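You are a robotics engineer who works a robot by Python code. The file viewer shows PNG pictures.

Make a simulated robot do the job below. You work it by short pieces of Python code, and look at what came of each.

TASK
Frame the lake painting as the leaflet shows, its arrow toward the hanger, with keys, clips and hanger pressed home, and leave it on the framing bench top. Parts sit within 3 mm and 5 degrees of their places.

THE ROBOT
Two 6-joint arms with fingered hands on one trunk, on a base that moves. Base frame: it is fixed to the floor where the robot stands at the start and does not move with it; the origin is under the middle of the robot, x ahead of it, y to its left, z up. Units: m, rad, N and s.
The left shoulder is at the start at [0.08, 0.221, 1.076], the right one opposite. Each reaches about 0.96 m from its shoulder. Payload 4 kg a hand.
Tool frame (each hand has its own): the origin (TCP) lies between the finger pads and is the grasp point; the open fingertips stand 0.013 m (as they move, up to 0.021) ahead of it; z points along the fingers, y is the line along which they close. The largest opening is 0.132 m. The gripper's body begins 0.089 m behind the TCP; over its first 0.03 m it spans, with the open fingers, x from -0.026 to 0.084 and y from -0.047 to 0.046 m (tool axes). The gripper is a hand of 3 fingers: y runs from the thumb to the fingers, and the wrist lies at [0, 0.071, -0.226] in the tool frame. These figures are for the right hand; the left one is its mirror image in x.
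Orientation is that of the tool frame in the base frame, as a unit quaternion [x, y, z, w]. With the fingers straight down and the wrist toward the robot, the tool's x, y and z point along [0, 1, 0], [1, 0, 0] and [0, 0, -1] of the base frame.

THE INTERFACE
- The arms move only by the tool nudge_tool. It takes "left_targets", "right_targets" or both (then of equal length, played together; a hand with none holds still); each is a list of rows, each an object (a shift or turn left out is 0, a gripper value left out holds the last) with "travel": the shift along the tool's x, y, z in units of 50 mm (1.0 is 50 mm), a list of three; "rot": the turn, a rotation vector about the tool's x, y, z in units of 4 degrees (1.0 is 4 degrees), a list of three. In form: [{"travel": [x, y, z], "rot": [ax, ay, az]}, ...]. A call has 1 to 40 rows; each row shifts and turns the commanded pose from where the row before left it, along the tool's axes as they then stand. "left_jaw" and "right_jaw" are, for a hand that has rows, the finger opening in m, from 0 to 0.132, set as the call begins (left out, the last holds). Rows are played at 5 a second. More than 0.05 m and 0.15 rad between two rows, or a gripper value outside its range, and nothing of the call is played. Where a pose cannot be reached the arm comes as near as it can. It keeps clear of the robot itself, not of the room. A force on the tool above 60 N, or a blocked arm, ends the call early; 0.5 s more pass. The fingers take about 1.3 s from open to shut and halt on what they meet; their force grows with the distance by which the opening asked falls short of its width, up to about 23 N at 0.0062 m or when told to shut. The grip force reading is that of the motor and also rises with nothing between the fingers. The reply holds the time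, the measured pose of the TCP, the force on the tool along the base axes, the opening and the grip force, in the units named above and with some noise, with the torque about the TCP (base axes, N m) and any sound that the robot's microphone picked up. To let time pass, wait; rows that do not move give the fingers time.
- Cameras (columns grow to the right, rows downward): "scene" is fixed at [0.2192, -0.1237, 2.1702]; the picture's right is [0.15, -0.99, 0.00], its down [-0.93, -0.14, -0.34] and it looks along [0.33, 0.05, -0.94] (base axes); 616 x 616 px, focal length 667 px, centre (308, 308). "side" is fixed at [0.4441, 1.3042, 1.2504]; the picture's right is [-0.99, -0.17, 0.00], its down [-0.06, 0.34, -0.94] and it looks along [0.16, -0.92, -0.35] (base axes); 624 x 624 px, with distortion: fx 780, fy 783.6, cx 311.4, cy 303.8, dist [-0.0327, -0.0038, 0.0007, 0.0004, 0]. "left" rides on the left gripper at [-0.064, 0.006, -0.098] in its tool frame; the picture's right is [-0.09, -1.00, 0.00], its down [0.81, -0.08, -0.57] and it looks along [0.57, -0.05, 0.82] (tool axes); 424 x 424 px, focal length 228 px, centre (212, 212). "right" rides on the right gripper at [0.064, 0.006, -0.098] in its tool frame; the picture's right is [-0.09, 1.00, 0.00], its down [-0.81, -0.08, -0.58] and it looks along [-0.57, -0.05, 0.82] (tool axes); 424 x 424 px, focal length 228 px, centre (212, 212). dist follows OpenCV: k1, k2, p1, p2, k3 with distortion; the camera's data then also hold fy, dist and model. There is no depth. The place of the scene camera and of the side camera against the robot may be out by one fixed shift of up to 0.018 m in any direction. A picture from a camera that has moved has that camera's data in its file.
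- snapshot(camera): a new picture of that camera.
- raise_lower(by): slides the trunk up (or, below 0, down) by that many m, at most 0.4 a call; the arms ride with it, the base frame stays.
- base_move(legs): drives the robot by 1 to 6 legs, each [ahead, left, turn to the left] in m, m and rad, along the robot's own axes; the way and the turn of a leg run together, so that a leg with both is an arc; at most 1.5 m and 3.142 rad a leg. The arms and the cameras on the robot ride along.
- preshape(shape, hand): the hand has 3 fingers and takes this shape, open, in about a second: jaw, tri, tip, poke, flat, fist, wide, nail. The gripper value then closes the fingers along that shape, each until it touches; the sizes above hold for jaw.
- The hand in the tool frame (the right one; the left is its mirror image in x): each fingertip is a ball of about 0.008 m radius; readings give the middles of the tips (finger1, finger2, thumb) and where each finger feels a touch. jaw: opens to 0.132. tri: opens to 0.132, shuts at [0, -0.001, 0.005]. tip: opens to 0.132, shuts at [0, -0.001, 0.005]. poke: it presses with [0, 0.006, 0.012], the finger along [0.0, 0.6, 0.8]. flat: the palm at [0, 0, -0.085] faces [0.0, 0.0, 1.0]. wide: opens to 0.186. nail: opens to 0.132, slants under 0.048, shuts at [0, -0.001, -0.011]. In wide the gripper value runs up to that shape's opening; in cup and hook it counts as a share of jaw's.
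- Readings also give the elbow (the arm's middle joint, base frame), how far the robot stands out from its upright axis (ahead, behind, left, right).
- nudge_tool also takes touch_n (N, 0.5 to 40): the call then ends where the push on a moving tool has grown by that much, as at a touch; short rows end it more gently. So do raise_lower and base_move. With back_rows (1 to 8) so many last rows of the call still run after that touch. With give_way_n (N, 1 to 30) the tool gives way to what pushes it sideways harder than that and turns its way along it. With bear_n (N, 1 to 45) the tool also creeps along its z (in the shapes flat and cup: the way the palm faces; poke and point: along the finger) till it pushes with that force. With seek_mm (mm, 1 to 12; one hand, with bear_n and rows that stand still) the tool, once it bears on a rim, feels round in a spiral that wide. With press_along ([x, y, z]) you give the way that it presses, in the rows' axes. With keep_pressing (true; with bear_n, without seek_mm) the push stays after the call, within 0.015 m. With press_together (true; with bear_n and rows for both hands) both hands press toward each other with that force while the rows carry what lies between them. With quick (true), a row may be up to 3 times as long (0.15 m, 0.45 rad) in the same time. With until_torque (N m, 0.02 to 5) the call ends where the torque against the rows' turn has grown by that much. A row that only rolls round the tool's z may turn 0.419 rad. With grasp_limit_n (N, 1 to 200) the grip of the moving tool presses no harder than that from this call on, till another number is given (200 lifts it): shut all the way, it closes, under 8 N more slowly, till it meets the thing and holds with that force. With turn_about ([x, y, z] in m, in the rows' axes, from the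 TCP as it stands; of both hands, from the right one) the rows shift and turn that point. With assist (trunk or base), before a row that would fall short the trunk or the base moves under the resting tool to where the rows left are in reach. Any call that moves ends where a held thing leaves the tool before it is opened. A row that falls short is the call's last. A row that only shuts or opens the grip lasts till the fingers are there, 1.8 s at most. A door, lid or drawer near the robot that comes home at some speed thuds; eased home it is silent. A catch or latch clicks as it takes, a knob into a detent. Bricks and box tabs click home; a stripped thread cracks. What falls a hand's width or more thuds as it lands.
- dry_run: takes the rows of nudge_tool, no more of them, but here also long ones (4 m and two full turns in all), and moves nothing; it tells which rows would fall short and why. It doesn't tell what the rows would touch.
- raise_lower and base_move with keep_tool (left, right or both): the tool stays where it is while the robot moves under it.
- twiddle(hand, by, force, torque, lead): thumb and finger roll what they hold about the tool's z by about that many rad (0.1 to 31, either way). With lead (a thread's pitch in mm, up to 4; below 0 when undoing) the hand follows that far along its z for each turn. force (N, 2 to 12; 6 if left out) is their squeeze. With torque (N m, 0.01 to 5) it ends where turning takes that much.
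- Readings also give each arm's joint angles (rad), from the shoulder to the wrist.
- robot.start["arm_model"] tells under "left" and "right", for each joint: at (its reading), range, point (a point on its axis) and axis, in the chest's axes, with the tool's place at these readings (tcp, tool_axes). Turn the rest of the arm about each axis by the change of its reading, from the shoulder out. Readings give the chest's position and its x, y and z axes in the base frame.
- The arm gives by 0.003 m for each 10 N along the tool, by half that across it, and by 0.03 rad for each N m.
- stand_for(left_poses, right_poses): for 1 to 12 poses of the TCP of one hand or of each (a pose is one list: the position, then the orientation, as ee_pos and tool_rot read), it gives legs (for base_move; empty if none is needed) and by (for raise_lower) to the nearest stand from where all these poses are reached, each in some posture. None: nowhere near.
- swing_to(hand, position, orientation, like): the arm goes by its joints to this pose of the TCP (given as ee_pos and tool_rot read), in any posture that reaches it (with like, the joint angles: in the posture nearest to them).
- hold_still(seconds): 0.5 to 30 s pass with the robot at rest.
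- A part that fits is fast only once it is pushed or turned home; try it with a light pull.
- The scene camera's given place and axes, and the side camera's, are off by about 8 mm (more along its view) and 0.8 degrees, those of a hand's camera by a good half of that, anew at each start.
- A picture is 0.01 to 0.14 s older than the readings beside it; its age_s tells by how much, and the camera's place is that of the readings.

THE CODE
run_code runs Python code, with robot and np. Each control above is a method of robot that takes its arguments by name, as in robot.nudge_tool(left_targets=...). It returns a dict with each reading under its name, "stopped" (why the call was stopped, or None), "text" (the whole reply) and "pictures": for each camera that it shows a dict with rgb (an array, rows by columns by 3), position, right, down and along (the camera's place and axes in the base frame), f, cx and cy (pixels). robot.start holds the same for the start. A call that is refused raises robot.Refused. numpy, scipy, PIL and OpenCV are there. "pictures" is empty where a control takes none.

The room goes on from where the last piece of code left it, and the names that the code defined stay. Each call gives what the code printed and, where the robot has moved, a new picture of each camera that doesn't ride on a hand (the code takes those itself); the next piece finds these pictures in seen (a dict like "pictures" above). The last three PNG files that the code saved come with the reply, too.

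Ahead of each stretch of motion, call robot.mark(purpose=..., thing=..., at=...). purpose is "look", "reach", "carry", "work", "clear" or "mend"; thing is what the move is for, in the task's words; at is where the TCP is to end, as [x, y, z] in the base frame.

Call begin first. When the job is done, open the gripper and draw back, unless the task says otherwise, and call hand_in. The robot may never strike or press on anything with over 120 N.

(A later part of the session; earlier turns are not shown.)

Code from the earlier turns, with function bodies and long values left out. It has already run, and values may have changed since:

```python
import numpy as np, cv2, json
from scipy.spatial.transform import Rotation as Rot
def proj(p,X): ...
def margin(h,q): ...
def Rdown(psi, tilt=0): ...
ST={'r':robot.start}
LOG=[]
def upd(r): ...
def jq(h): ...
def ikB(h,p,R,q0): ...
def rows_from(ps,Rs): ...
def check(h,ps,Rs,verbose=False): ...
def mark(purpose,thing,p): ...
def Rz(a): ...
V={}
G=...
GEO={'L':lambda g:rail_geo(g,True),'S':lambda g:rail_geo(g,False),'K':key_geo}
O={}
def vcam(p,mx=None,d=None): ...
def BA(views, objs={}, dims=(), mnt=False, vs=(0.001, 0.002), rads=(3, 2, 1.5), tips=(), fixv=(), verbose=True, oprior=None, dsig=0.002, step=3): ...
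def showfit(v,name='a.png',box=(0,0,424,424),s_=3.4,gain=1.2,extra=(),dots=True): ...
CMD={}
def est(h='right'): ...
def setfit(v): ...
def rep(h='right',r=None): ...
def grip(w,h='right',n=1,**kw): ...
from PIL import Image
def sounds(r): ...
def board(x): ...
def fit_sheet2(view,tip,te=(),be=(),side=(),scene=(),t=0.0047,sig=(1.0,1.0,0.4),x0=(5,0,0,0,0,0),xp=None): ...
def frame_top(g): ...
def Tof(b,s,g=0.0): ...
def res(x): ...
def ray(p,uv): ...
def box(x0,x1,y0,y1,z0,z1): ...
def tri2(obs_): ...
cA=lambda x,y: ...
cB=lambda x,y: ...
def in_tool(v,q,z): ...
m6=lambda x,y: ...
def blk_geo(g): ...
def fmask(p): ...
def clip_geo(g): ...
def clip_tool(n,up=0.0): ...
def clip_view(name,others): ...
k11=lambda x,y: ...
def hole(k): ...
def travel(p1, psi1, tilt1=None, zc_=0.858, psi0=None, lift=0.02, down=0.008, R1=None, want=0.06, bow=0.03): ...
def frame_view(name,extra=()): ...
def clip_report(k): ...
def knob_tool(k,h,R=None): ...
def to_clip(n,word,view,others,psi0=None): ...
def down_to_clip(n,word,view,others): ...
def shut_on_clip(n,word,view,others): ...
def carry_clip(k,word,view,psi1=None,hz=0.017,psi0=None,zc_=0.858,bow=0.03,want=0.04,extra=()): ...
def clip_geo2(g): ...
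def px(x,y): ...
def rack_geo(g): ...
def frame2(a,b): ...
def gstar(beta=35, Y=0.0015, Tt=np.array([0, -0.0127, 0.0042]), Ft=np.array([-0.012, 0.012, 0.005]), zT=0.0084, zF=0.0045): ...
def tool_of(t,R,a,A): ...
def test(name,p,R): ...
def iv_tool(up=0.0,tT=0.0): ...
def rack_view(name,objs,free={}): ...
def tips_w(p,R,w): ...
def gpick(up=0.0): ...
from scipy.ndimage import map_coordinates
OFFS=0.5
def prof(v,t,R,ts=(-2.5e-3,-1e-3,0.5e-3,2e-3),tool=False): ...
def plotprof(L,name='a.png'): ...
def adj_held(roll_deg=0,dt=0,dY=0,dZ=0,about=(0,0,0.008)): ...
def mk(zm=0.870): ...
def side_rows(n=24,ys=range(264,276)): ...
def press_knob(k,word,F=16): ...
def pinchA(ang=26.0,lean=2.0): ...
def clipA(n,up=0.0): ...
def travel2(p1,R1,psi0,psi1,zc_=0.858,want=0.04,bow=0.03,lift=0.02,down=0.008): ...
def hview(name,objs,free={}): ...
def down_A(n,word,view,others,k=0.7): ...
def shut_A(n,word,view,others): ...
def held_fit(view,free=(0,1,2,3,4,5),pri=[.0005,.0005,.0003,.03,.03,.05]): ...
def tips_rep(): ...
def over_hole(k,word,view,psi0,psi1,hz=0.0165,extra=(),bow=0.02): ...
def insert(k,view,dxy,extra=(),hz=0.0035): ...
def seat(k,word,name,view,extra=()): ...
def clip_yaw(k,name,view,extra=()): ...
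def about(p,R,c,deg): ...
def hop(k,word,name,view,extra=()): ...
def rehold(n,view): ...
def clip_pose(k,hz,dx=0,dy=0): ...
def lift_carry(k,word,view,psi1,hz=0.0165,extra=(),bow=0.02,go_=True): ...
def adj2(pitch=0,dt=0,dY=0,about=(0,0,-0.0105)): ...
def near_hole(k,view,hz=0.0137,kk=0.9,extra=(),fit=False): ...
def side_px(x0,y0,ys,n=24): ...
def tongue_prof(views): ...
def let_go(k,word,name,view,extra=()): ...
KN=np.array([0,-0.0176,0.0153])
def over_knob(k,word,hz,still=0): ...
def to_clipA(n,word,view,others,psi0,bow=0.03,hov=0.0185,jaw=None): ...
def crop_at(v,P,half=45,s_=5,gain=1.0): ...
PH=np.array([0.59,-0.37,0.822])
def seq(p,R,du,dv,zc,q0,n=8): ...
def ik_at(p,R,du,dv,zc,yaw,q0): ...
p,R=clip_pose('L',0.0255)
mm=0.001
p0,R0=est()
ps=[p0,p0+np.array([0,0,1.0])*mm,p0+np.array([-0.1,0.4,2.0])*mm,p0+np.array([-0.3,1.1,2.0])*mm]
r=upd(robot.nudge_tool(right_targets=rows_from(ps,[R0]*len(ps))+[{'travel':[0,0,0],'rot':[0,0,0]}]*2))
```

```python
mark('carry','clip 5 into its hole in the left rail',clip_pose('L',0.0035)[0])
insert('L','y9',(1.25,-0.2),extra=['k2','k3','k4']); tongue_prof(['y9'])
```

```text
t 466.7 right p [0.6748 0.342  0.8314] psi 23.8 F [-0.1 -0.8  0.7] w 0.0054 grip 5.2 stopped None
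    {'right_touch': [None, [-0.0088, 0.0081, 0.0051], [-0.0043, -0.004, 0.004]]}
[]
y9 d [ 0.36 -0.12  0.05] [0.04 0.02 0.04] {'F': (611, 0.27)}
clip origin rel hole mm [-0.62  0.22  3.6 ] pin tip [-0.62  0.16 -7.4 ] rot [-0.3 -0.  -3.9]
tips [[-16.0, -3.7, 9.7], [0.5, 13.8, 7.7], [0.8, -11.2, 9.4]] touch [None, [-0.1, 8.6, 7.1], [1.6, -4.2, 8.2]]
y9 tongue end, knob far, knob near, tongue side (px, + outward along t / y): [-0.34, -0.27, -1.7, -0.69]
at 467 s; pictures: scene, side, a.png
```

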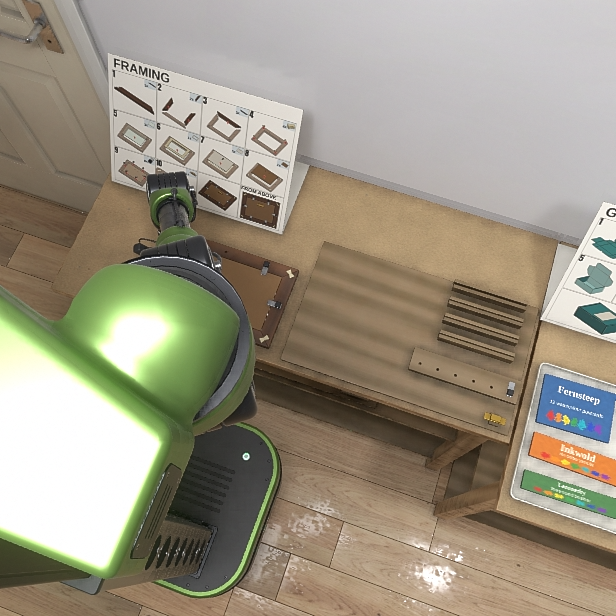

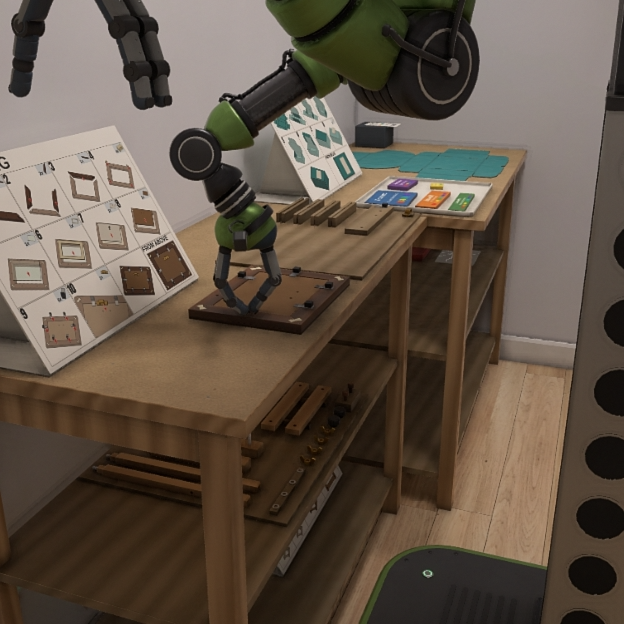

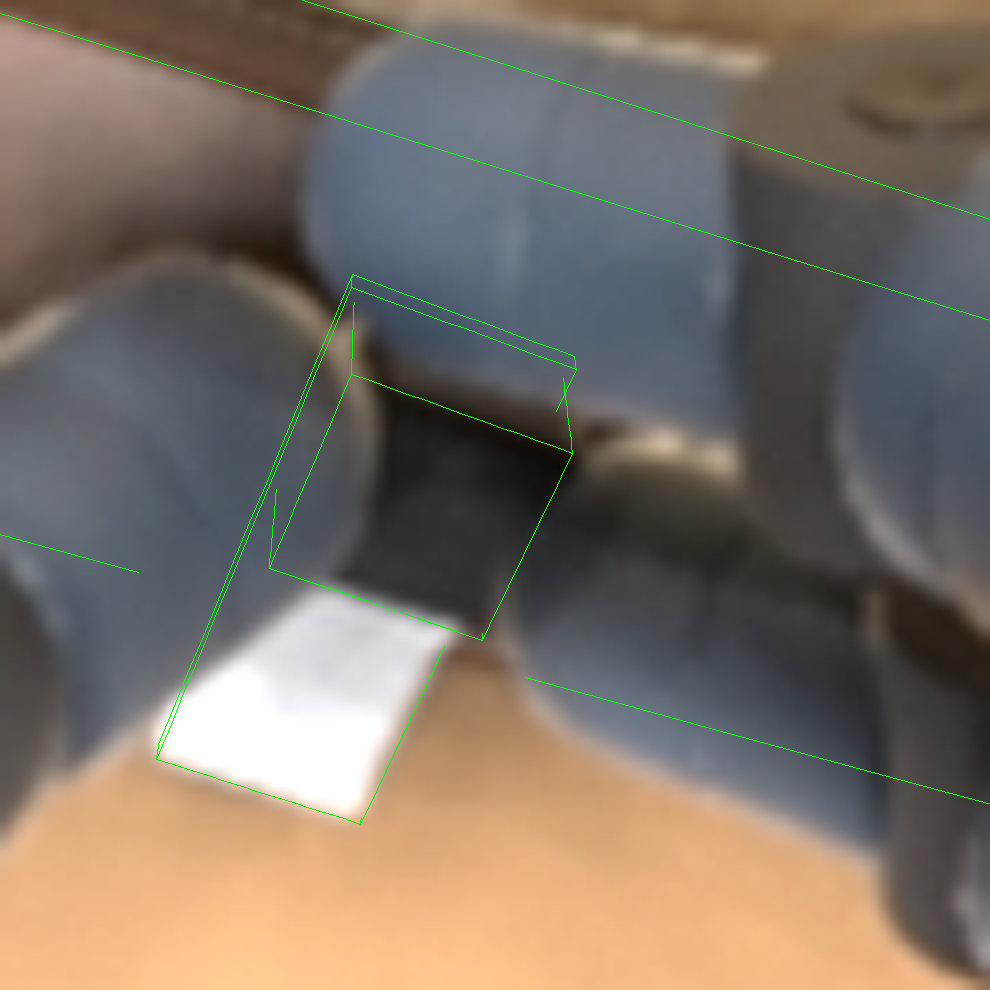

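```python
y=let_go('L','clip 5','k5','y10',['k2','k3','k4'])
grip(0.0145,n=1); y=clip_yaw('L','k5','y11',['k2','k3','k4'])
```

```text
t 467.7 right p [0.6751 0.3417 0.8312] psi 23.8 F [-0.3  0.3  0.5] w 0.0086 grip 0.0 stopped None
    {'right_touch': [None, None, [-0.003, -0.0048, 0.0044]]}
   tips [[0.0117, 0.0081, 0.0043], [-0.0116, 0.0129, 0.0052], [-0.0002, -0.0131, 0.0038]]
y10 d [ 0.12 -0.08 -0.16] [0.03 0.01 0.05] {'F': (614, 0.27)}
yaw 3.4 offset [0.5  0.16]
t 468.6 right p [0.675  0.3418 0.8312] psi 23.8 F [ 0.1 -0.1  0.1] w 0.0138 grip 0.1 stopped None
   tips [[0.0126, 0.0136, 0.0049], [-0.012, 0.0151, 0.005], [0.0, -0.0162, 0.0045]]
y11 d [ 0.04  0.12 -0.  ] [0.04 0.02 0.05] {'F': (614, 0.31)}
yaw 3.8 offset [0.51 0.15]
at 469 s; pictures: scene, side, a.png
```

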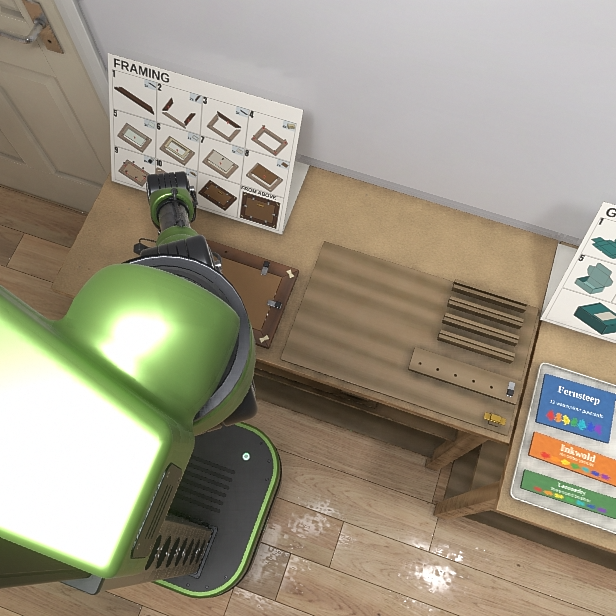

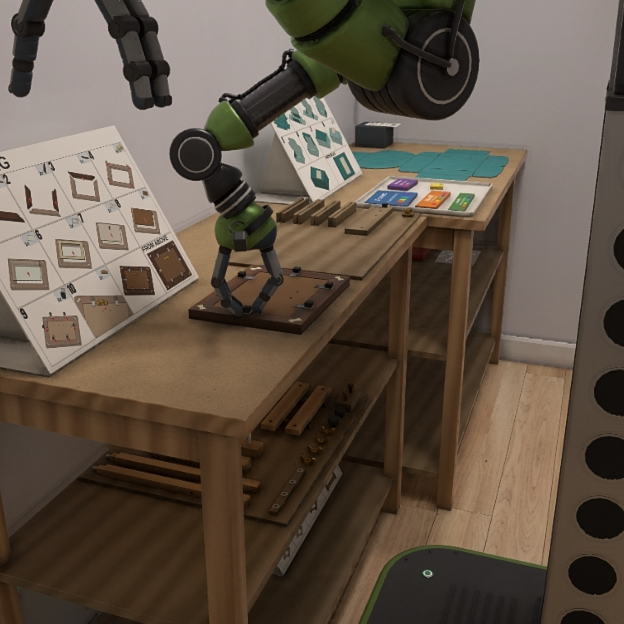

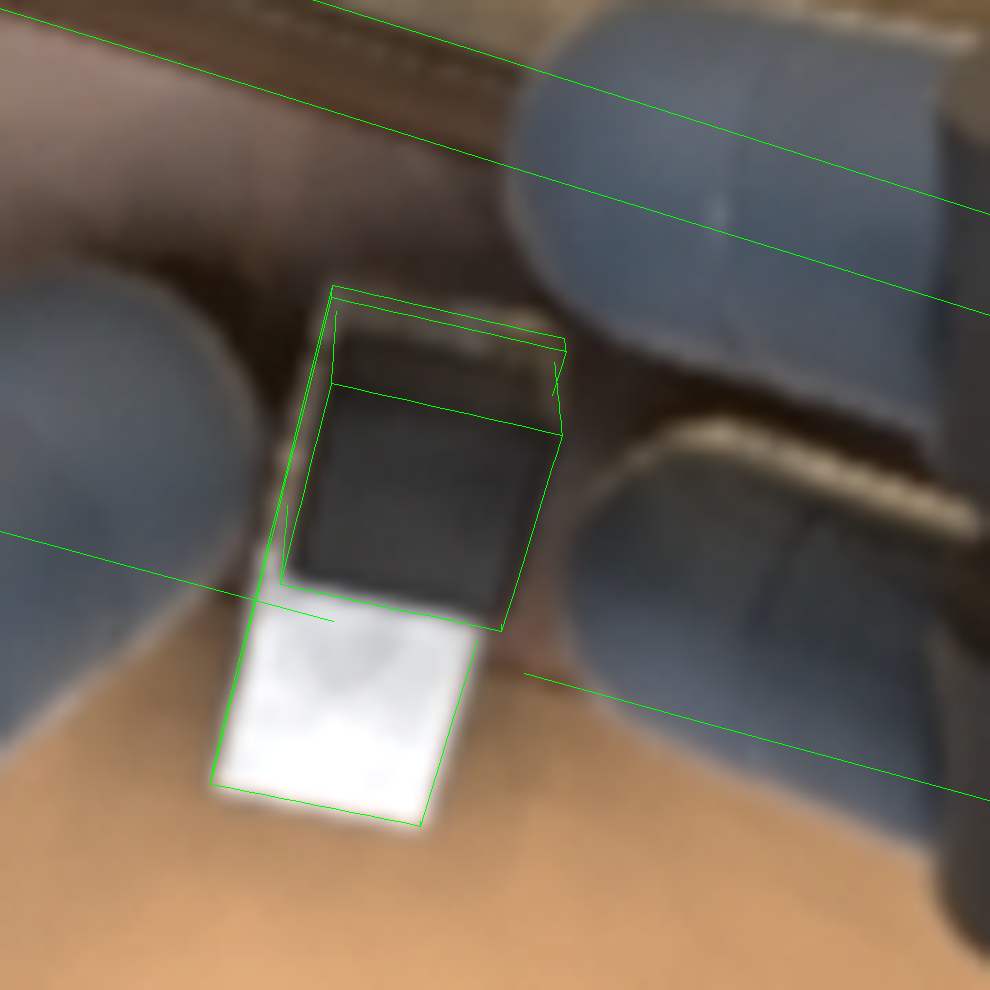

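```python
hop('L','clip 5','k5','y12',['k2','k3','k4'])
y=clip_yaw('L','k5','y12',['k2','k3','k4']); showfit('y12','a.png',box=(130,120,250,240),s_=8,gain=1.3,dots=False)
```

```text
check right rows 7 min margins [1.23 1.52 0.29 2.68 0.24 2.83] ik err 0.0000 max dq 0.09 end q [-0.62  0.65  0.33  0.16 -1.65  0.14]
t 470.5 right p [0.6919 0.3436 0.8456] psi 23.6 F [ 0.3  0.8 -0.4] w 0.0135 grip 0.1 stopped None
[]
y12 d [-0.17  0.85 -0.36] [-0.01  0.01  0.05] {'F': (652, 0.28)}
nail [-0.   0.5 13.9]
y12 d [-0.08  0.05 -0.03] [-0.01 -0.    0.04] {'F': (651, 0.25)}
yaw -0.9 offset [0.25 0.18]
at 470 s; pictures: scene, side, a.png
```

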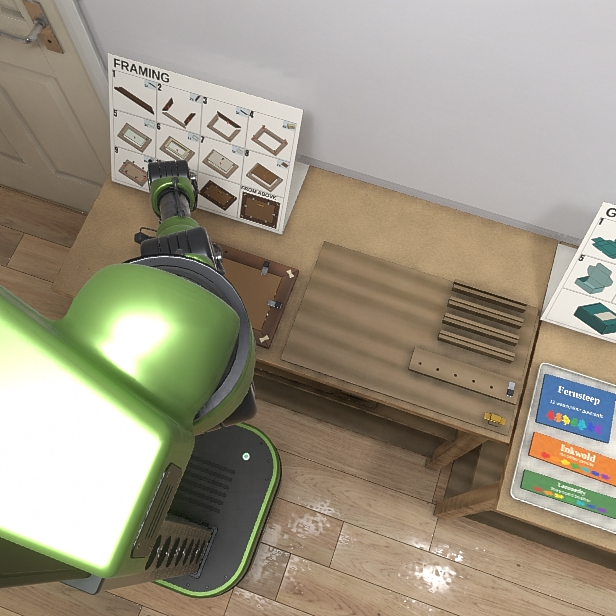

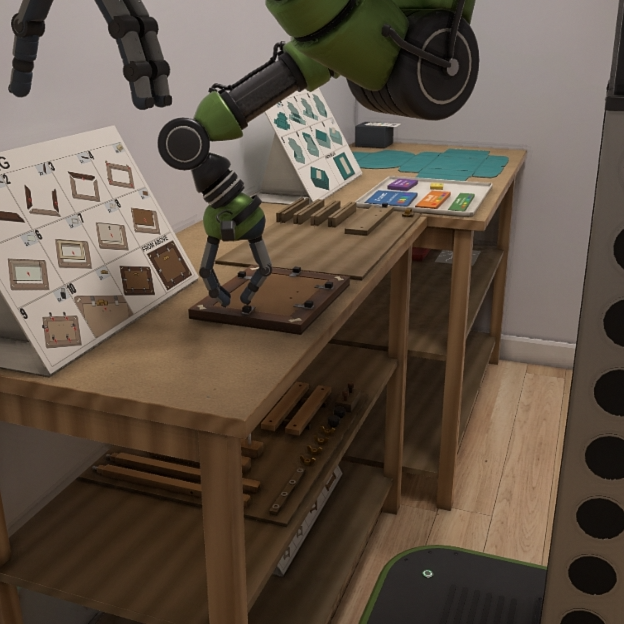

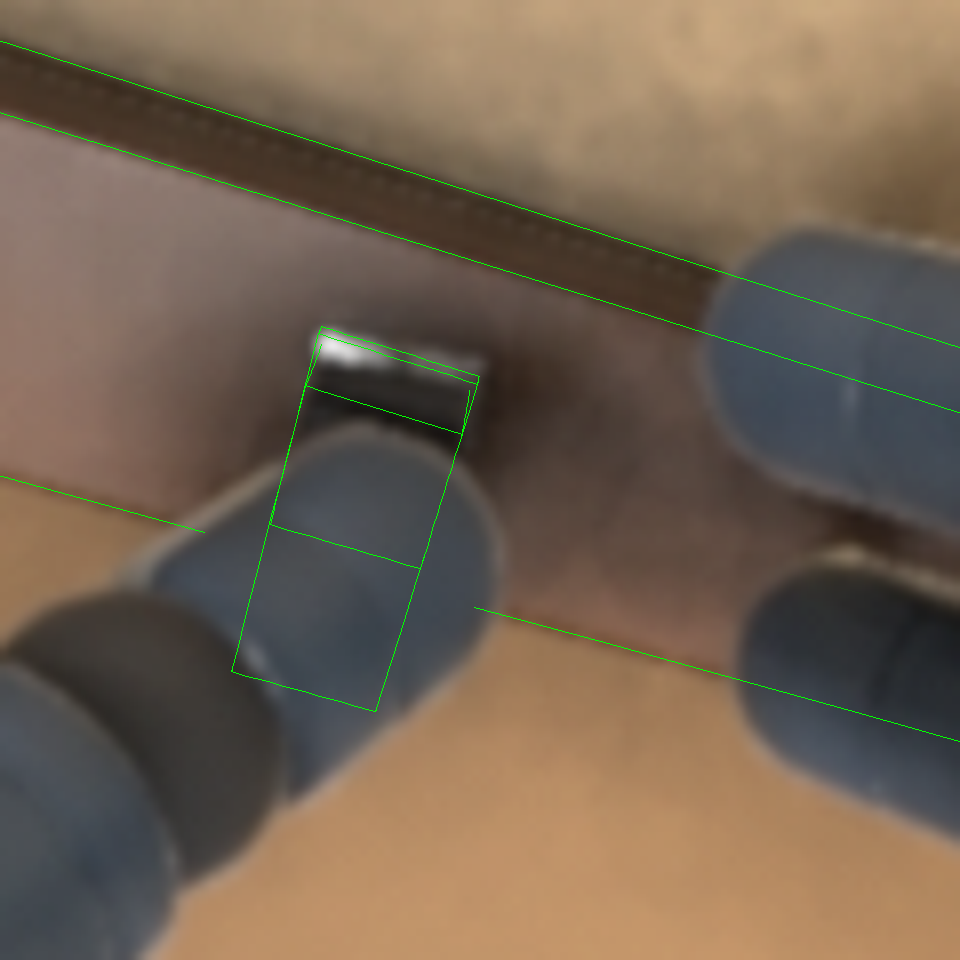

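```python
O['k5']['x'][5]=O['F']['x'][5]+np.radians(-90+3.8)
def press_twist(k,word,deg,F=16):
    p,R=est(); P=hole(k)[0]
    ps=[p];Rs=[R]
    for h,a in [(0.0122,0),(0.0108,0),(0.0098,0),(0.0093,0.35),(0.0088,0.75),(0.0083,1),(0.0065,1),(0.0045,1),(0.0025,1),(0.0005,1),(-0.0015,1),(-0.004,1)]:
        q,Q=knob_tool(k,h,Rz(deg*a)@R); ps.append(q); Rs.append(Q)
    m,e=check('right',ps,Rs); assert m>0 and e<0.002
    mark('work','press '+word+' home',knob_tool(k,0.009,R)[0])
    r=upd(robot.nudge_tool(right_targets=rows_from(ps,Rs),touch_n=F)); rep(); print(sounds(r)); return r
r=press_twist('L','clip 5',-3.5)
frame_view('y13',['k5']); p,R=est(); print('nail',np.round((p+R@KN-hole('L')[0])*1000,1))
showfit('y13','a.png',box=(130,120,250,240),s_=8,gain=1.3,dots=False)
```

```text
check right rows 12 min margins [1.24 1.42 0.07 2.67 0.37 2.83] ik err 0.0122 max dq 0.12 end q [-0.61  0.73  0.11  0.19 -1.5   0.16]
Traceback (most recent call last):
  File "code333", line 10, in <module>
    r=press_twist('L','clip 5',-3.5)
  File "code333", line 7, in press_twist
    m,e=check('right',ps,Rs); assert m>0 and e<0.002
                                     ^^^^^^^^^^^^^^^
AssertionError
at 470 s; pictures: none, as the robot has not moved
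```

```python
p,R=est()
for d in (30,40,50,60,70):
    q=jq('right'); out=[]
    for a in np.linspace(0,1,6): q,e=ikB('right',*knob_tool('L',0.0145,Rz(d*a)@R),q)
    for h in (0.0145,0.009,-0.004):
        q,e=ikB('right',*knob_tool('L',h,Rz(d)@R),q); out.append((margin('right',q)[[2,4]].round(2),round(e,4)))
    print(d,out)
```

```text
30 [(array([0.18, 0.42]), np.float64(0.0015)), (array([0.06, 0.48]), np.float64(0.0058)), (array([0.11, 0.47]), np.float64(0.0222))]
40 [(array([0.22, 0.41]), np.float64(0.0)), (array([0.24, 0.41]), np.float64(0.0034)), (array([0.29, 0.4 ]), np.float64(0.0175))]
50 [(array([0.38, 0.37]), np.float64(0.0)), (array([0.18, 0.47]), np.float64(0.0001)), (array([0.13, 0.51]), np.float64(0.0137))]
60 [(array([-0.13,  0.66]), np.float64(0.0)), (array([-0.05,  0.63]), np.float64(0.0)), (array([0.26, 0.49]), np.float64(0.0046))]
70 [(array([0.58, 0.38]), np.float64(0.0)), (array([0.52, 0.41]), np.float64(0.0)), (array([0.31, 0.52]), np.float64(0.0))]
at 470 s; pictures: none, as the robot has not moved
```

```python
p,R=est(); Re=Rdown(96,0); rv=Rot.from_matrix(Re@R.T).as_rotvec()
ps=[p];Rs=[R]
for a,h in [(0.01,0.0165),(0.06,0.0185),(0.16,0.020),(0.27,0.020),(0.38,0.020),(0.49,0.020),(0.60,0.020),(0.71,0.020),(0.82,0.019),(0.92,0.0175),(0.98,0.0165),(1,0.016)]:
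    q,Q=knob_tool('L',h,Rot.from_rotvec(rv*a).as_matrix()@R); ps.append(q); Rs.append(Q)
m,e=check('right',ps,Rs); assert m>0 and e<0.002
mark('reach','thumb tip over the knob of clip 5',ps[-1])
r=upd(robot.nudge_tool(right_targets=rows_from(ps,Rs)+[{'travel':[0,0,0],'rot':[0,0,0]}])); CMD[('right',len(LOG))]=(ps[-1],Rs[-1]); rep(); print(sounds(r))
y=clip_yaw('L','k5','y13',['k3','k4']); p,R=est(); print('nail',np.round((p+R@KN-hole('L')[0])*1000,1))
showfit('y13','a.png',box=(110,120,230,240),s_=8,gain=1.3,dots=True); showfit('y13','b.png',s_=2.2)
```

```text
check right rows 12 min margins [1.03 1.52 0.29 2.36 0.3  2.25] ik err 0.0000 max dq 0.12 end q [-0.84  0.45  0.69 -0.5  -1.64 -0.75]
t 473.3 right p [0.6738 0.3536 0.8471] psi 95.9 F [ 0.8  0.3 -0.5] w 0.0135 grip 0.0 stopped None
[]
y13 d [-0.54  0.64  0.04] [-0.01  0.01  0.03] {'F': (230, 0.13)}
yaw 10.2 offset [-2.12  0.2 ]
nail [-1.  -0.3 16.9]
at 473 s; pictures: scene, side, a.png, b.png
```

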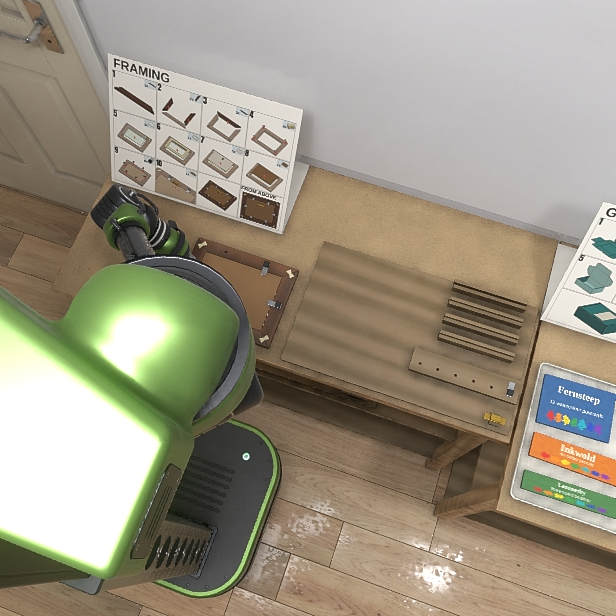

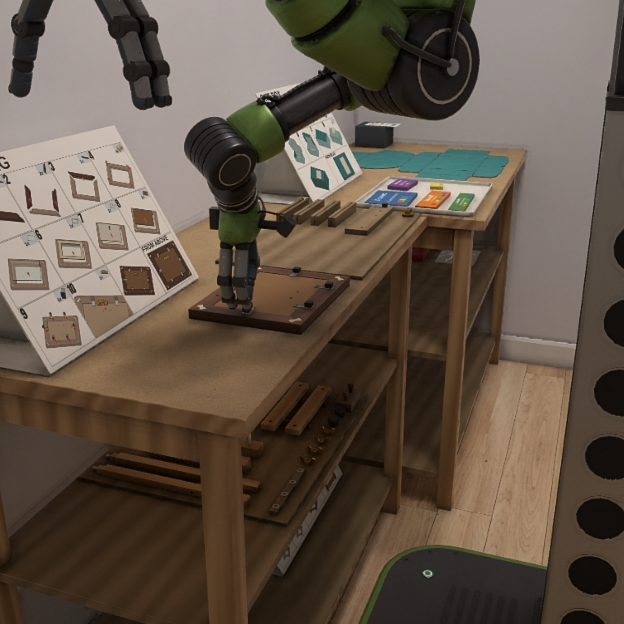

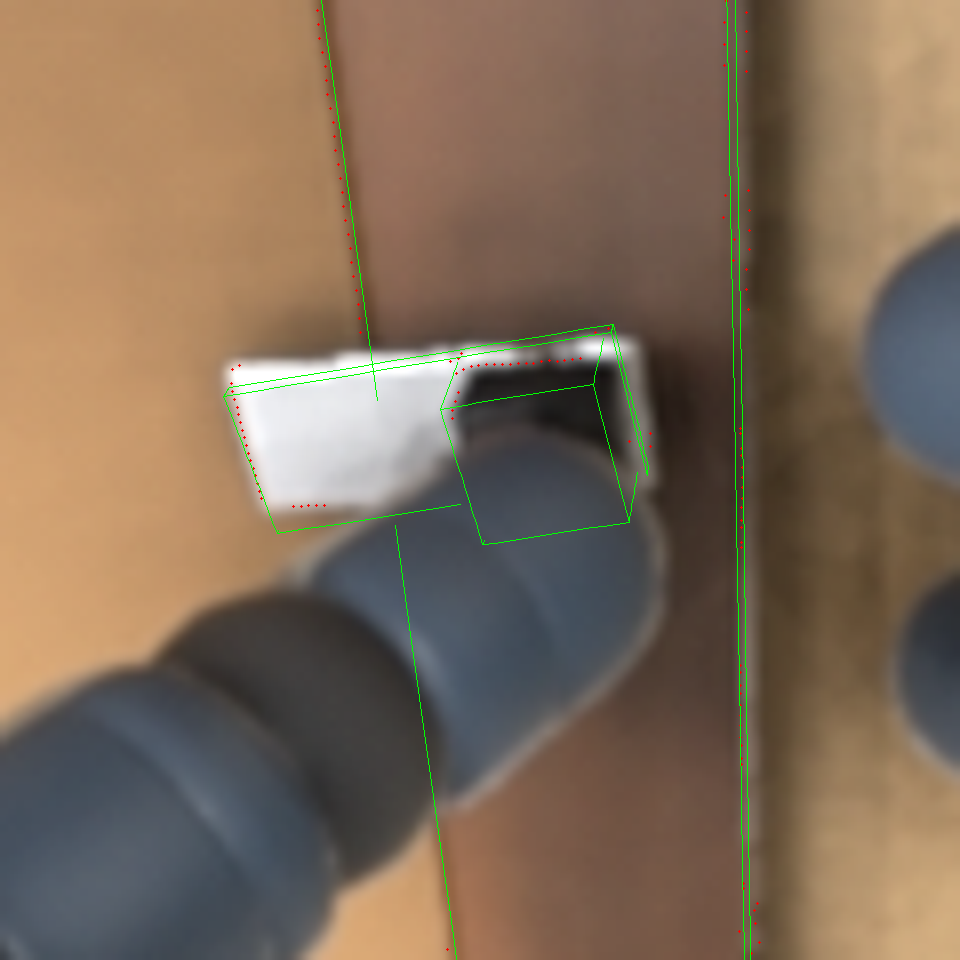

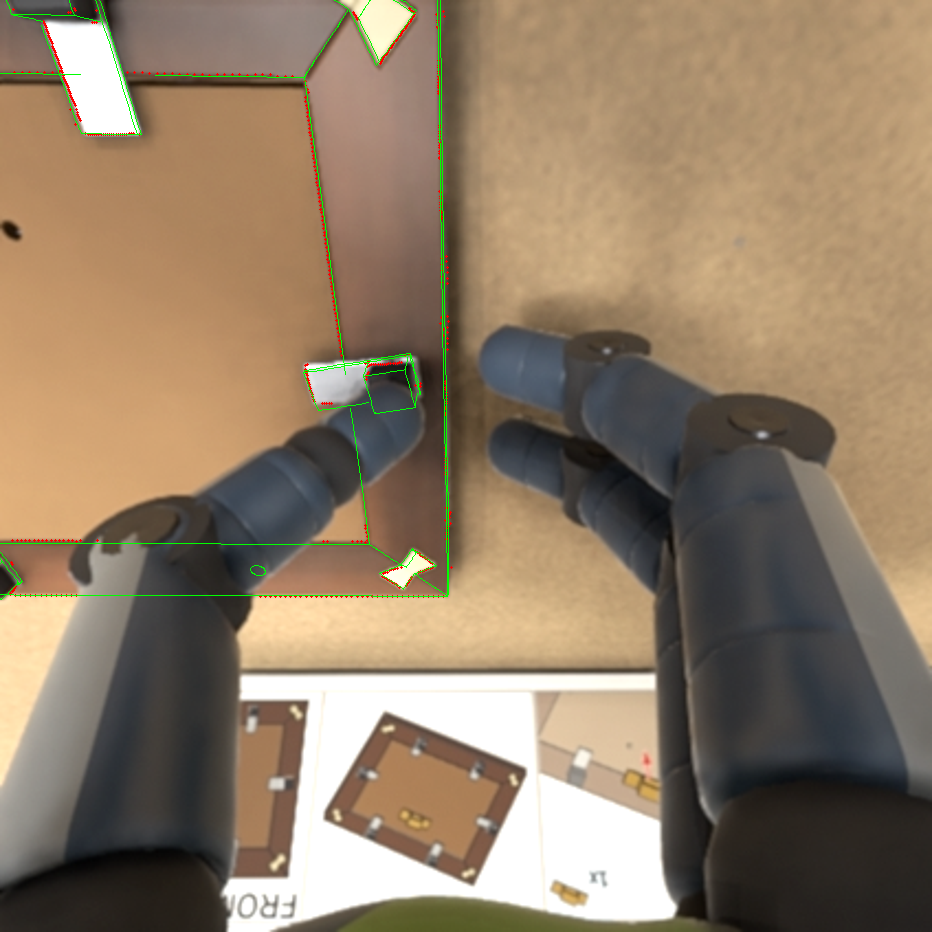

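```python
def yaw_scan(k,view,hz,x0=7.5,x1=22,verbose=True):
    # direction of the tongue from its two long edges (centre line), and from the pin
    P,Rh,psi=hole(k); p=V[view]; cm=vcam(p); im=np.asarray(p['rgb']).astype(float)[...,2]; fm=fmask(p); out={}
    for sg in (-1,1):
        pts=[]
        for x in np.arange(x0,x1+.01,0.75):
            ys=np.arange(2.5,10,0.05)*sg; X=P+(np.c_[np.full_like(ys,x),ys,np.full_like(ys,hz)]/1000)@Rh.T; uv=proj(cm,X)
            if (uv<2).any() or (uv>421).any() or fm[uv[:,1].astype(int),uv[:,0].astype(int)].any(): continue
            g=map_coordinates(im,[uv[:,1]-OFFS,uv[:,0]-OFFS],order=3); gr=-np.gradient(g); w_=np.clip(gr-0.5*gr.max(),0,None); pts.append((x,(ys*w_).sum()/w_.sum()))
        if len(pts)>3:
            pts=np.array(pts); a,b=np.polyfit(pts[:,0],pts[:,1],1); out[sg]=(round(np.degrees(a),1),round(float(pts[:,0].mean()),1),round(float(pts[:,1].mean()),2),len(pts))
    if verbose: print(k,view,'edge slope deg, mean x, mean y, n',out)
    return out
O['k5']['x'][5]=O['F']['x'][5]+np.radians(-90+3.8)
yaw_scan('L','y13',3.0); yaw_scan('L','y11',3.0); yaw_scan('NL','y13',1.6); yaw_scan('NL','y3',1.6); yaw_scan('NR','y3',1.6); yaw_scan('R','y3',1.6); yaw_scan('FR','y3',1.6)
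V['y13']['objs']=['F','k3','k4']; BA(['y13'],{},vs=(0.001,0.0005),step=2,rads=(2,1.5)); setfit('y13'); showfit('y13','a.png',box=(110,120,230,240),s_=8,gain=1.1,dots=False,extra=['k5'])
p,R=est(); print('nail',np.round((p+R@KN-hole('L')[0])*1000,1))
```

```text
L y13 edge slope deg, mean x, mean y, n {-1: (np.float64(5.1), 14.6, -4.8, 20)}
L y11 edge slope deg, mean x, mean y, n {1: (np.float64(4.2), 16.1, 7.73, 16)}
NL y13 edge slope deg, mean x, mean y, n {-1: (np.float64(0.8), 14.6, -5.29, 20), 1: (np.float64(1.2), 14.6, 6.69, 20)}
NL y3 edge slope deg, mean x, mean y, n {-1: (np.float64(0.2), 14.6, -5.79, 20), 1: (np.float64(1.1), 14.6, 6.07, 20)}
NR y3 edge slope deg, mean x, mean y, n {-1: (np.float64(1.4), 13.9, -5.64, 18), 1: (np.float64(1.4), 14.6, 6.89, 20)}
R y3 edge slope deg, mean x, mean y, n {-1: (np.float64(2.1), 14.6, -6.35, 20), 1: (np.float64(-0.1), 12.8, 5.54, 15)}
FR y3 edge slope deg, mean x, mean y, n {1: (np.float64(1.8), 20.2, 7.62, 5)}
y13 d [-0.63  0.63  0.09] [-0.01  0.    0.03] {'F': (238, 0.15), 'k3': (38, 0.12), 'k4': (4, 0.81)}
nail [-0.8 -0.1 16.5]
at 473 s; pictures: a.png
```

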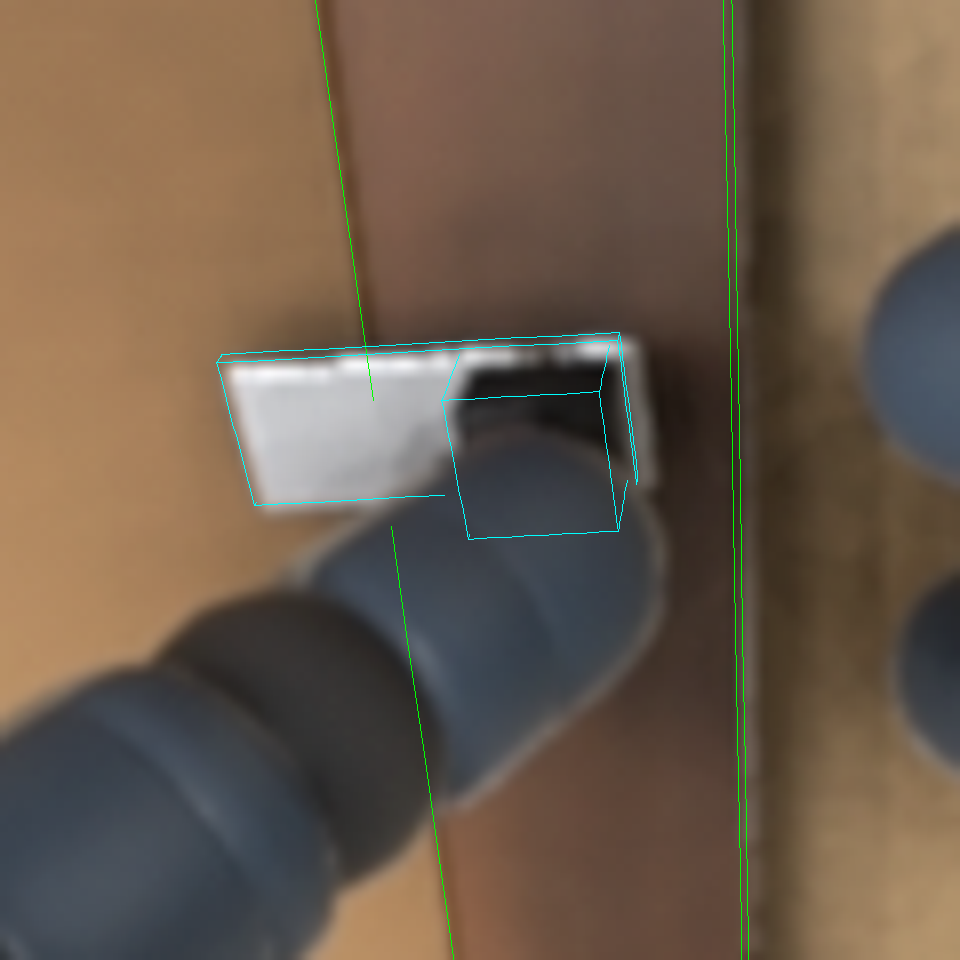

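```python
p,R=est(); off=np.array([0.0002,0.0006,0])
ps=[p];Rs=[R]
for h,a in [(0.014,0),(0.0122,0),(0.0108,0),(0.0099,0),(0.0096,0.3),(0.0094,0.7),(0.0093,1)]:
    q,Q=knob_tool('L',h,Rz(-4.6*a)@R); ps.append(q+off); Rs.append(Q)
m,e=check('right',ps,Rs); assert m>0 and e<0.002
mark('work','turn the tongue of clip 5 square to the rail',ps[-1])
r=upd(robot.nudge_tool(right_targets=rows_from(ps,Rs)+[{'travel':[0,0,0],'rot':[0,0,0]}],touch_n=7)); rep(); print(sounds(r))
frame_view('y14',['k3']); p,R=est(); print('nail',np.round((p+R@KN-hole('L')[0])*1000,1)); yaw_scan('L','y14',2.8)
O['k5']['x'][5]=O['F']['x'][5]+np.radians(-90)
showfit('y14','a.png',box=(110,120,230,240),s_=8,gain=1.1,dots=False,extra=['k5'])
```

```text
check right rows 7 min margins [1.03 1.6  0.54 2.36 0.36 2.25] ik err 0.0000 max dq 0.03 end q [-0.83  0.51  0.57 -0.47 -1.61 -0.66]
t 475.1 right p [0.676  0.3543 0.841 ] psi 91.4 F [-0.8 -1.3  2.3] w 0.0145 grip 0.0 stopped None
    {'right_touch': [None, None, [0.0016, -0.0176, 0.0143]]}
[]
y14 d [-0.02  0.69 -0.62] [-0.    0.02  0.05] {'F': (283, 0.21)}
nail [ 0.8 -0.5  9.8]
L y14 edge slope deg, mean x, mean y, n {-1: (np.float64(1.5), 14.6, -5.58, 20)}
at 475 s; pictures: scene, side, a.png
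```

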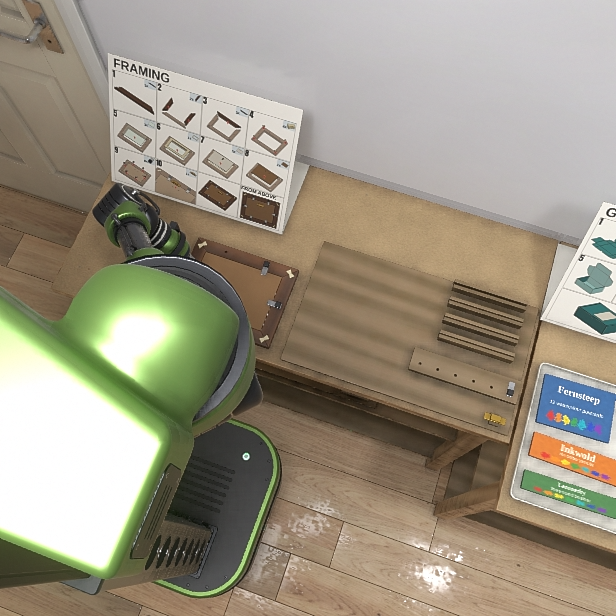

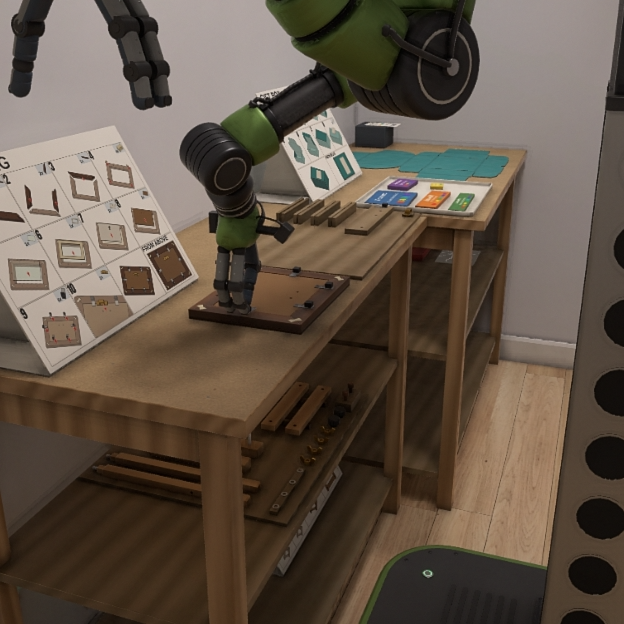

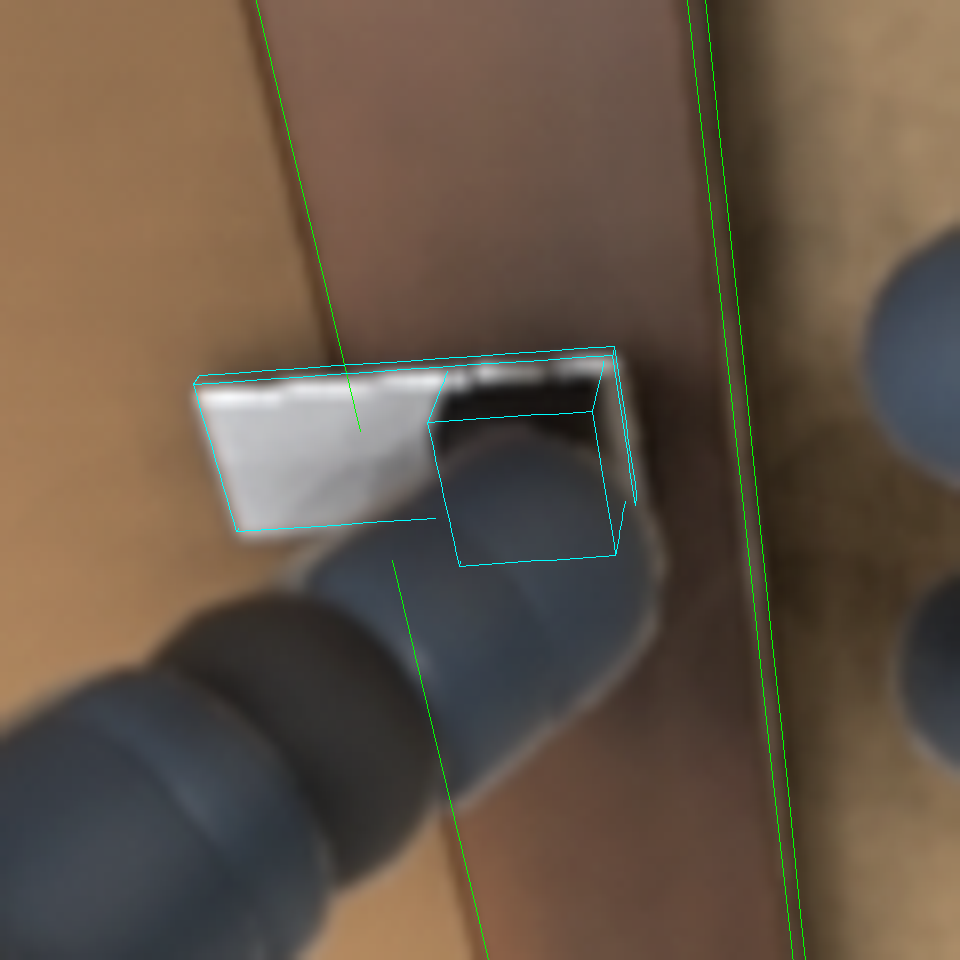

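```python
p,R=est(); ps=[p]+[p-np.array([0,0,0.002*i]) for i in range(1,8)]; Rs=[R]*len(ps)
check('right',ps[:6],Rs[:6])
mark('work','press clip 5 home',knob_tool('L',0.009,R)[0])
r=upd(robot.nudge_tool(right_targets=rows_from(ps,Rs),touch_n=13.5)); rep(); print(sounds(r))
frame_view('y15',['k3']); p,R=est(); print('nail',np.round((p+R@KN-hole('L')[0])*1000,1)); yaw_scan('L','y15',1.6)
O['k5']['x'][2]=hole('L')[0][2]+0.0015
showfit('y15','a.png',box=(110,120,230,240),s_=8,gain=1.1,dots=False,extra=['k5']); print(O['k4']['x'][2]-hole('L')[0][2])
```

```text
check right rows 5 min margins [1.04 1.61 0.42 2.39 0.39 2.34] ik err 0.0000 max dq 0.04 end q [-0.83  0.55  0.46 -0.47 -1.55 -0.62]
t 476.7 right p [0.6764 0.3549 0.8405] psi 91.2 F [-1.9  1.   5.4] w 0.0128 grip 0.1 stopped stopped in row 5 (right hand): the force on the tool changed by as much as was asked; the commanded pose now lies on the row's line, as far along as the tool got
    {'right_touch': [None, None, [0.0021, -0.0176, 0.0154]], 'heard': 'snap', 'stopped in row 5 (right hand)': "the force on the tool changed by as much as was asked; the commanded pose now lies on the row's line, as far along as the tool got"}
['heard: snap']
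y15 d [-0.46  0.13 -0.55] [-0.    0.03  0.03] {'F': (325, 0.25)}
nail [0.8 0.  9.6]
L y15 edge slope deg, mean x, mean y, n {-1: (np.float64(1.5), 14.6, -5.54, 20)}
0.0014999999999999458
at 477 s; pictures: scene, side, a.png
```

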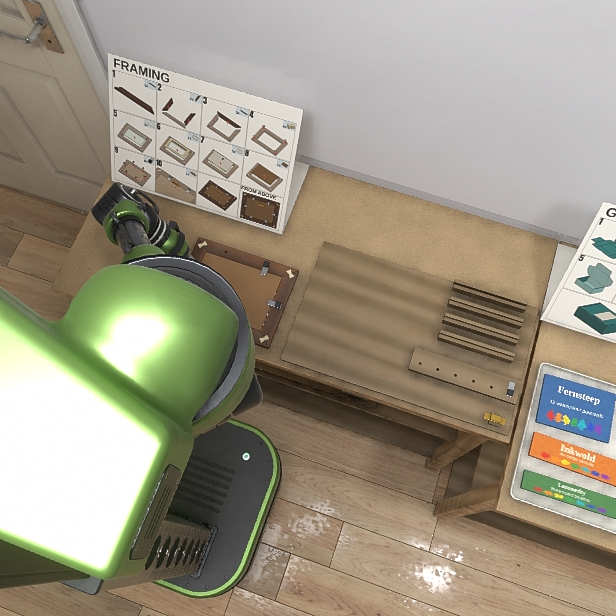

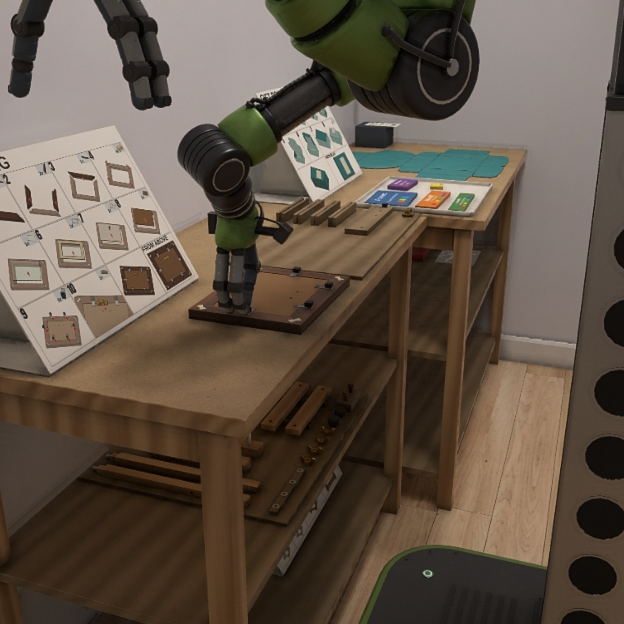

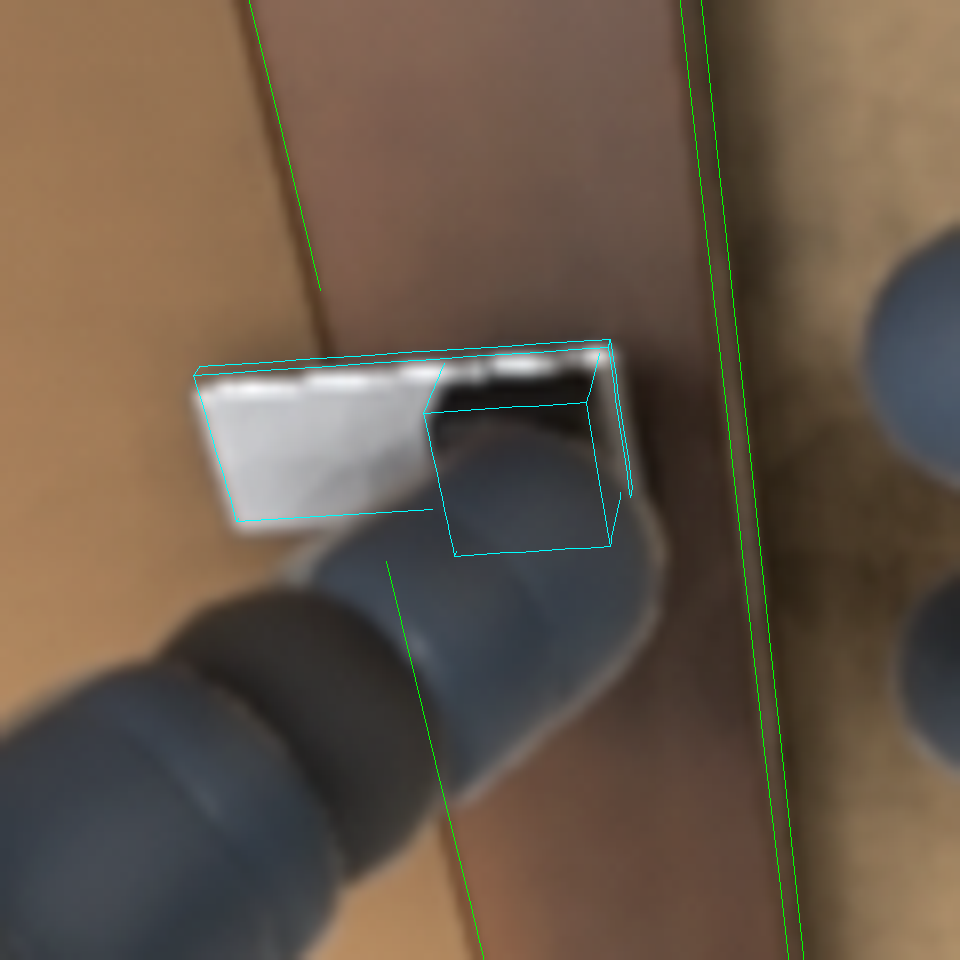

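```python
G['by']=0.114; O['blk']['x'][1]=-0.2911
G.update(hw=0.0068,hL=0.022,ht=0.0015,gw=0.006,gl=0.010,gh=0.008,gt=0.0015,zh=0.8137,qx=0.0122,qy=0.0097,zq=0.8122,hp=0.015,hpr=0.0016,hpl=0.004)
def hang_geo(g):
    v1,t1,b1,r1,f1=box(-g['hw'],g['hw'],-g['hL'],g['hL'],-g['ht'],0)
    v2,t2,b2,r2,f2=box(-g['gw'],g['gw'],-g['gl'],g['gl'],0,g['gh'])
    E=t1+b1+[(i+8,j+8) for i,j in t2+r2+[(4,5),(6,7)]]
    return np.vstack([v1,v2]),E,f1+[[i+8 for i in f] for f in f2]
def hb_geo(g):
    v1,t1,b1,r1,f1=box(-g['qx'],g['qx'],-g['qy'],g['qy'],g['zt']-g['zq'],0); return v1,t1+b1+r1,f1
GEO['Hn']=hang_geo; GEO['Hb']=hb_geo
O['hn']=dict(t='Hn',x=np.array([0.5926,-0.3723,0,0,0,0]),z='zh',held=False,R0=np.eye(3))
O['hb']=dict(t='Hb',x=np.array([0.5922,-0.3722,0,0,0,0]),z='zq',held=False,R0=np.eye(3))
for v in ['y0','y1','y2']: V[v]['objs']=['blk','rk','rk2']
V['y0']['d'][1]-=0.0045
BA(['y0','y1','y2'],{'blk':[1]},vs=(0.0015,0.0005),step=1.5,rads=(4,3,2,1.5))
for v in ['y0','y1','y2']: V[v]['objs']=['blk','rk','rk2','hn','hb']
BA(['y0','y1','y2'],{'hn':[0,1,5],'hb':[0,1,5]},dims=('hw','hL','qx','qy'),vs=(0.0015,0.0005),step=1.5,rads=(3,2,1.5))
V['y0']['objs'].append('c6'); O['c6']['x'][:]=[0.6523,-0.3872,0,0,0,0]
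BA(['y0'],{'c6':[0,1,5]},vs=(0.0015,0.0005),step=1,rads=(3,2,1.5))
showfit('y0','a.png',box=(90,0,290,200),s_=5,gain=1.0)
ims=[]
for v in ['p1','t1','u1','v1','v14','v16']:
    c=np.ravel(proj(vcam(V[v]),PH[None])).round().astype(int); ob=V[v]['objs']; V[v]['objs']=[]
    showfit(v,'c.png',box=(c[0]-25,c[1]-25,c[0]+25,c[1]+25),s_=9,gain=1.1,dots=False,extra=['hn','hb']); V[v]['objs']=ob; ims.append(Image.open('c.png').copy())
M=Image.new('RGB',(1350,900))
for i,im in enumerate(ims): M.paste(im,((i%3)*450,(i//3)*450))
M.save('c.png')
```

```text
blk [ 659.61 -290.78    0.  ] [0. 0. 0.] +- [0.07]
y0 d [-0.79 -2.87 -0.62] [ 0.02 -0.02 -0.09] {'blk': (212, 0.21), 'rk': (215, 0.08), 'rk2': (240, 0.21)}
y1 d [-0.33 -1.12 -1.75] [ 0.08  0.02 -0.13] {'blk': (208, 0.24), 'rk': (221, 0.11), 'rk2': (250, 0.24)}
y2 d [ 0.01 -0.49 -0.85] [ 0.05  0.01 -0.12] {'blk': (221, 0.28), 'rk': (207, 0.1), 'rk2': (245, 0.24)}
{'hw': '6.80+-0.01', 'hL': '22.01+-0.02', 'qx': '12.05+-0.02', 'qy': '9.50+-0.03'}
hn [ 592.65 -372.23    0.  ] [0.   0.   0.27] +- [0.03 0.04 0.86]
hb [ 592.19 -372.18    0.  ] [0.   0.   0.33] +- [0.03 0.04 2.08]
y0 d [-0.7  -3.   -0.76] [ 0.03 -0.04 -0.07] {'blk': (212, 0.24), 'rk': (214, 0.08), 'rk2': (240, 0.22), 'hn': (139, 0.14), 'hb': (78, 0.07)}
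y1 d [-0.35 -1.06 -1.72] [ 0.07  0.02 -0.15] {'blk': (209, 0.22), 'rk': (221, 0.11), 'rk2': (250, 0.24), 'hn': (165, 0.09), 'hb': (93, 0.08)}
y2 d [-0.05 -0.45 -0.79] [ 0.04  0.02 -0.12] {'blk': (221, 0.25), 'rk': (208, 0.1), 'rk2': (245, 0.24), 'hn': (165, 0.1), 'hb': (93, 0.08)}
c6 [ 652.38 -387.13    0.  ] [0.   0.   0.97] +- [0.08 0.16 8.91]
y0 d [-0.7  -3.   -0.76] [ 0.04 -0.05 -0.06] {'blk': (245, 0.25), 'rk': (279, 0.07), 'rk2': (312, 0.21), 'hn': (207, 0.14), 'hb': (114, 0.06), 'c6': (37, 0.1)}
at 477 s; pictures: a.png, c.png
```

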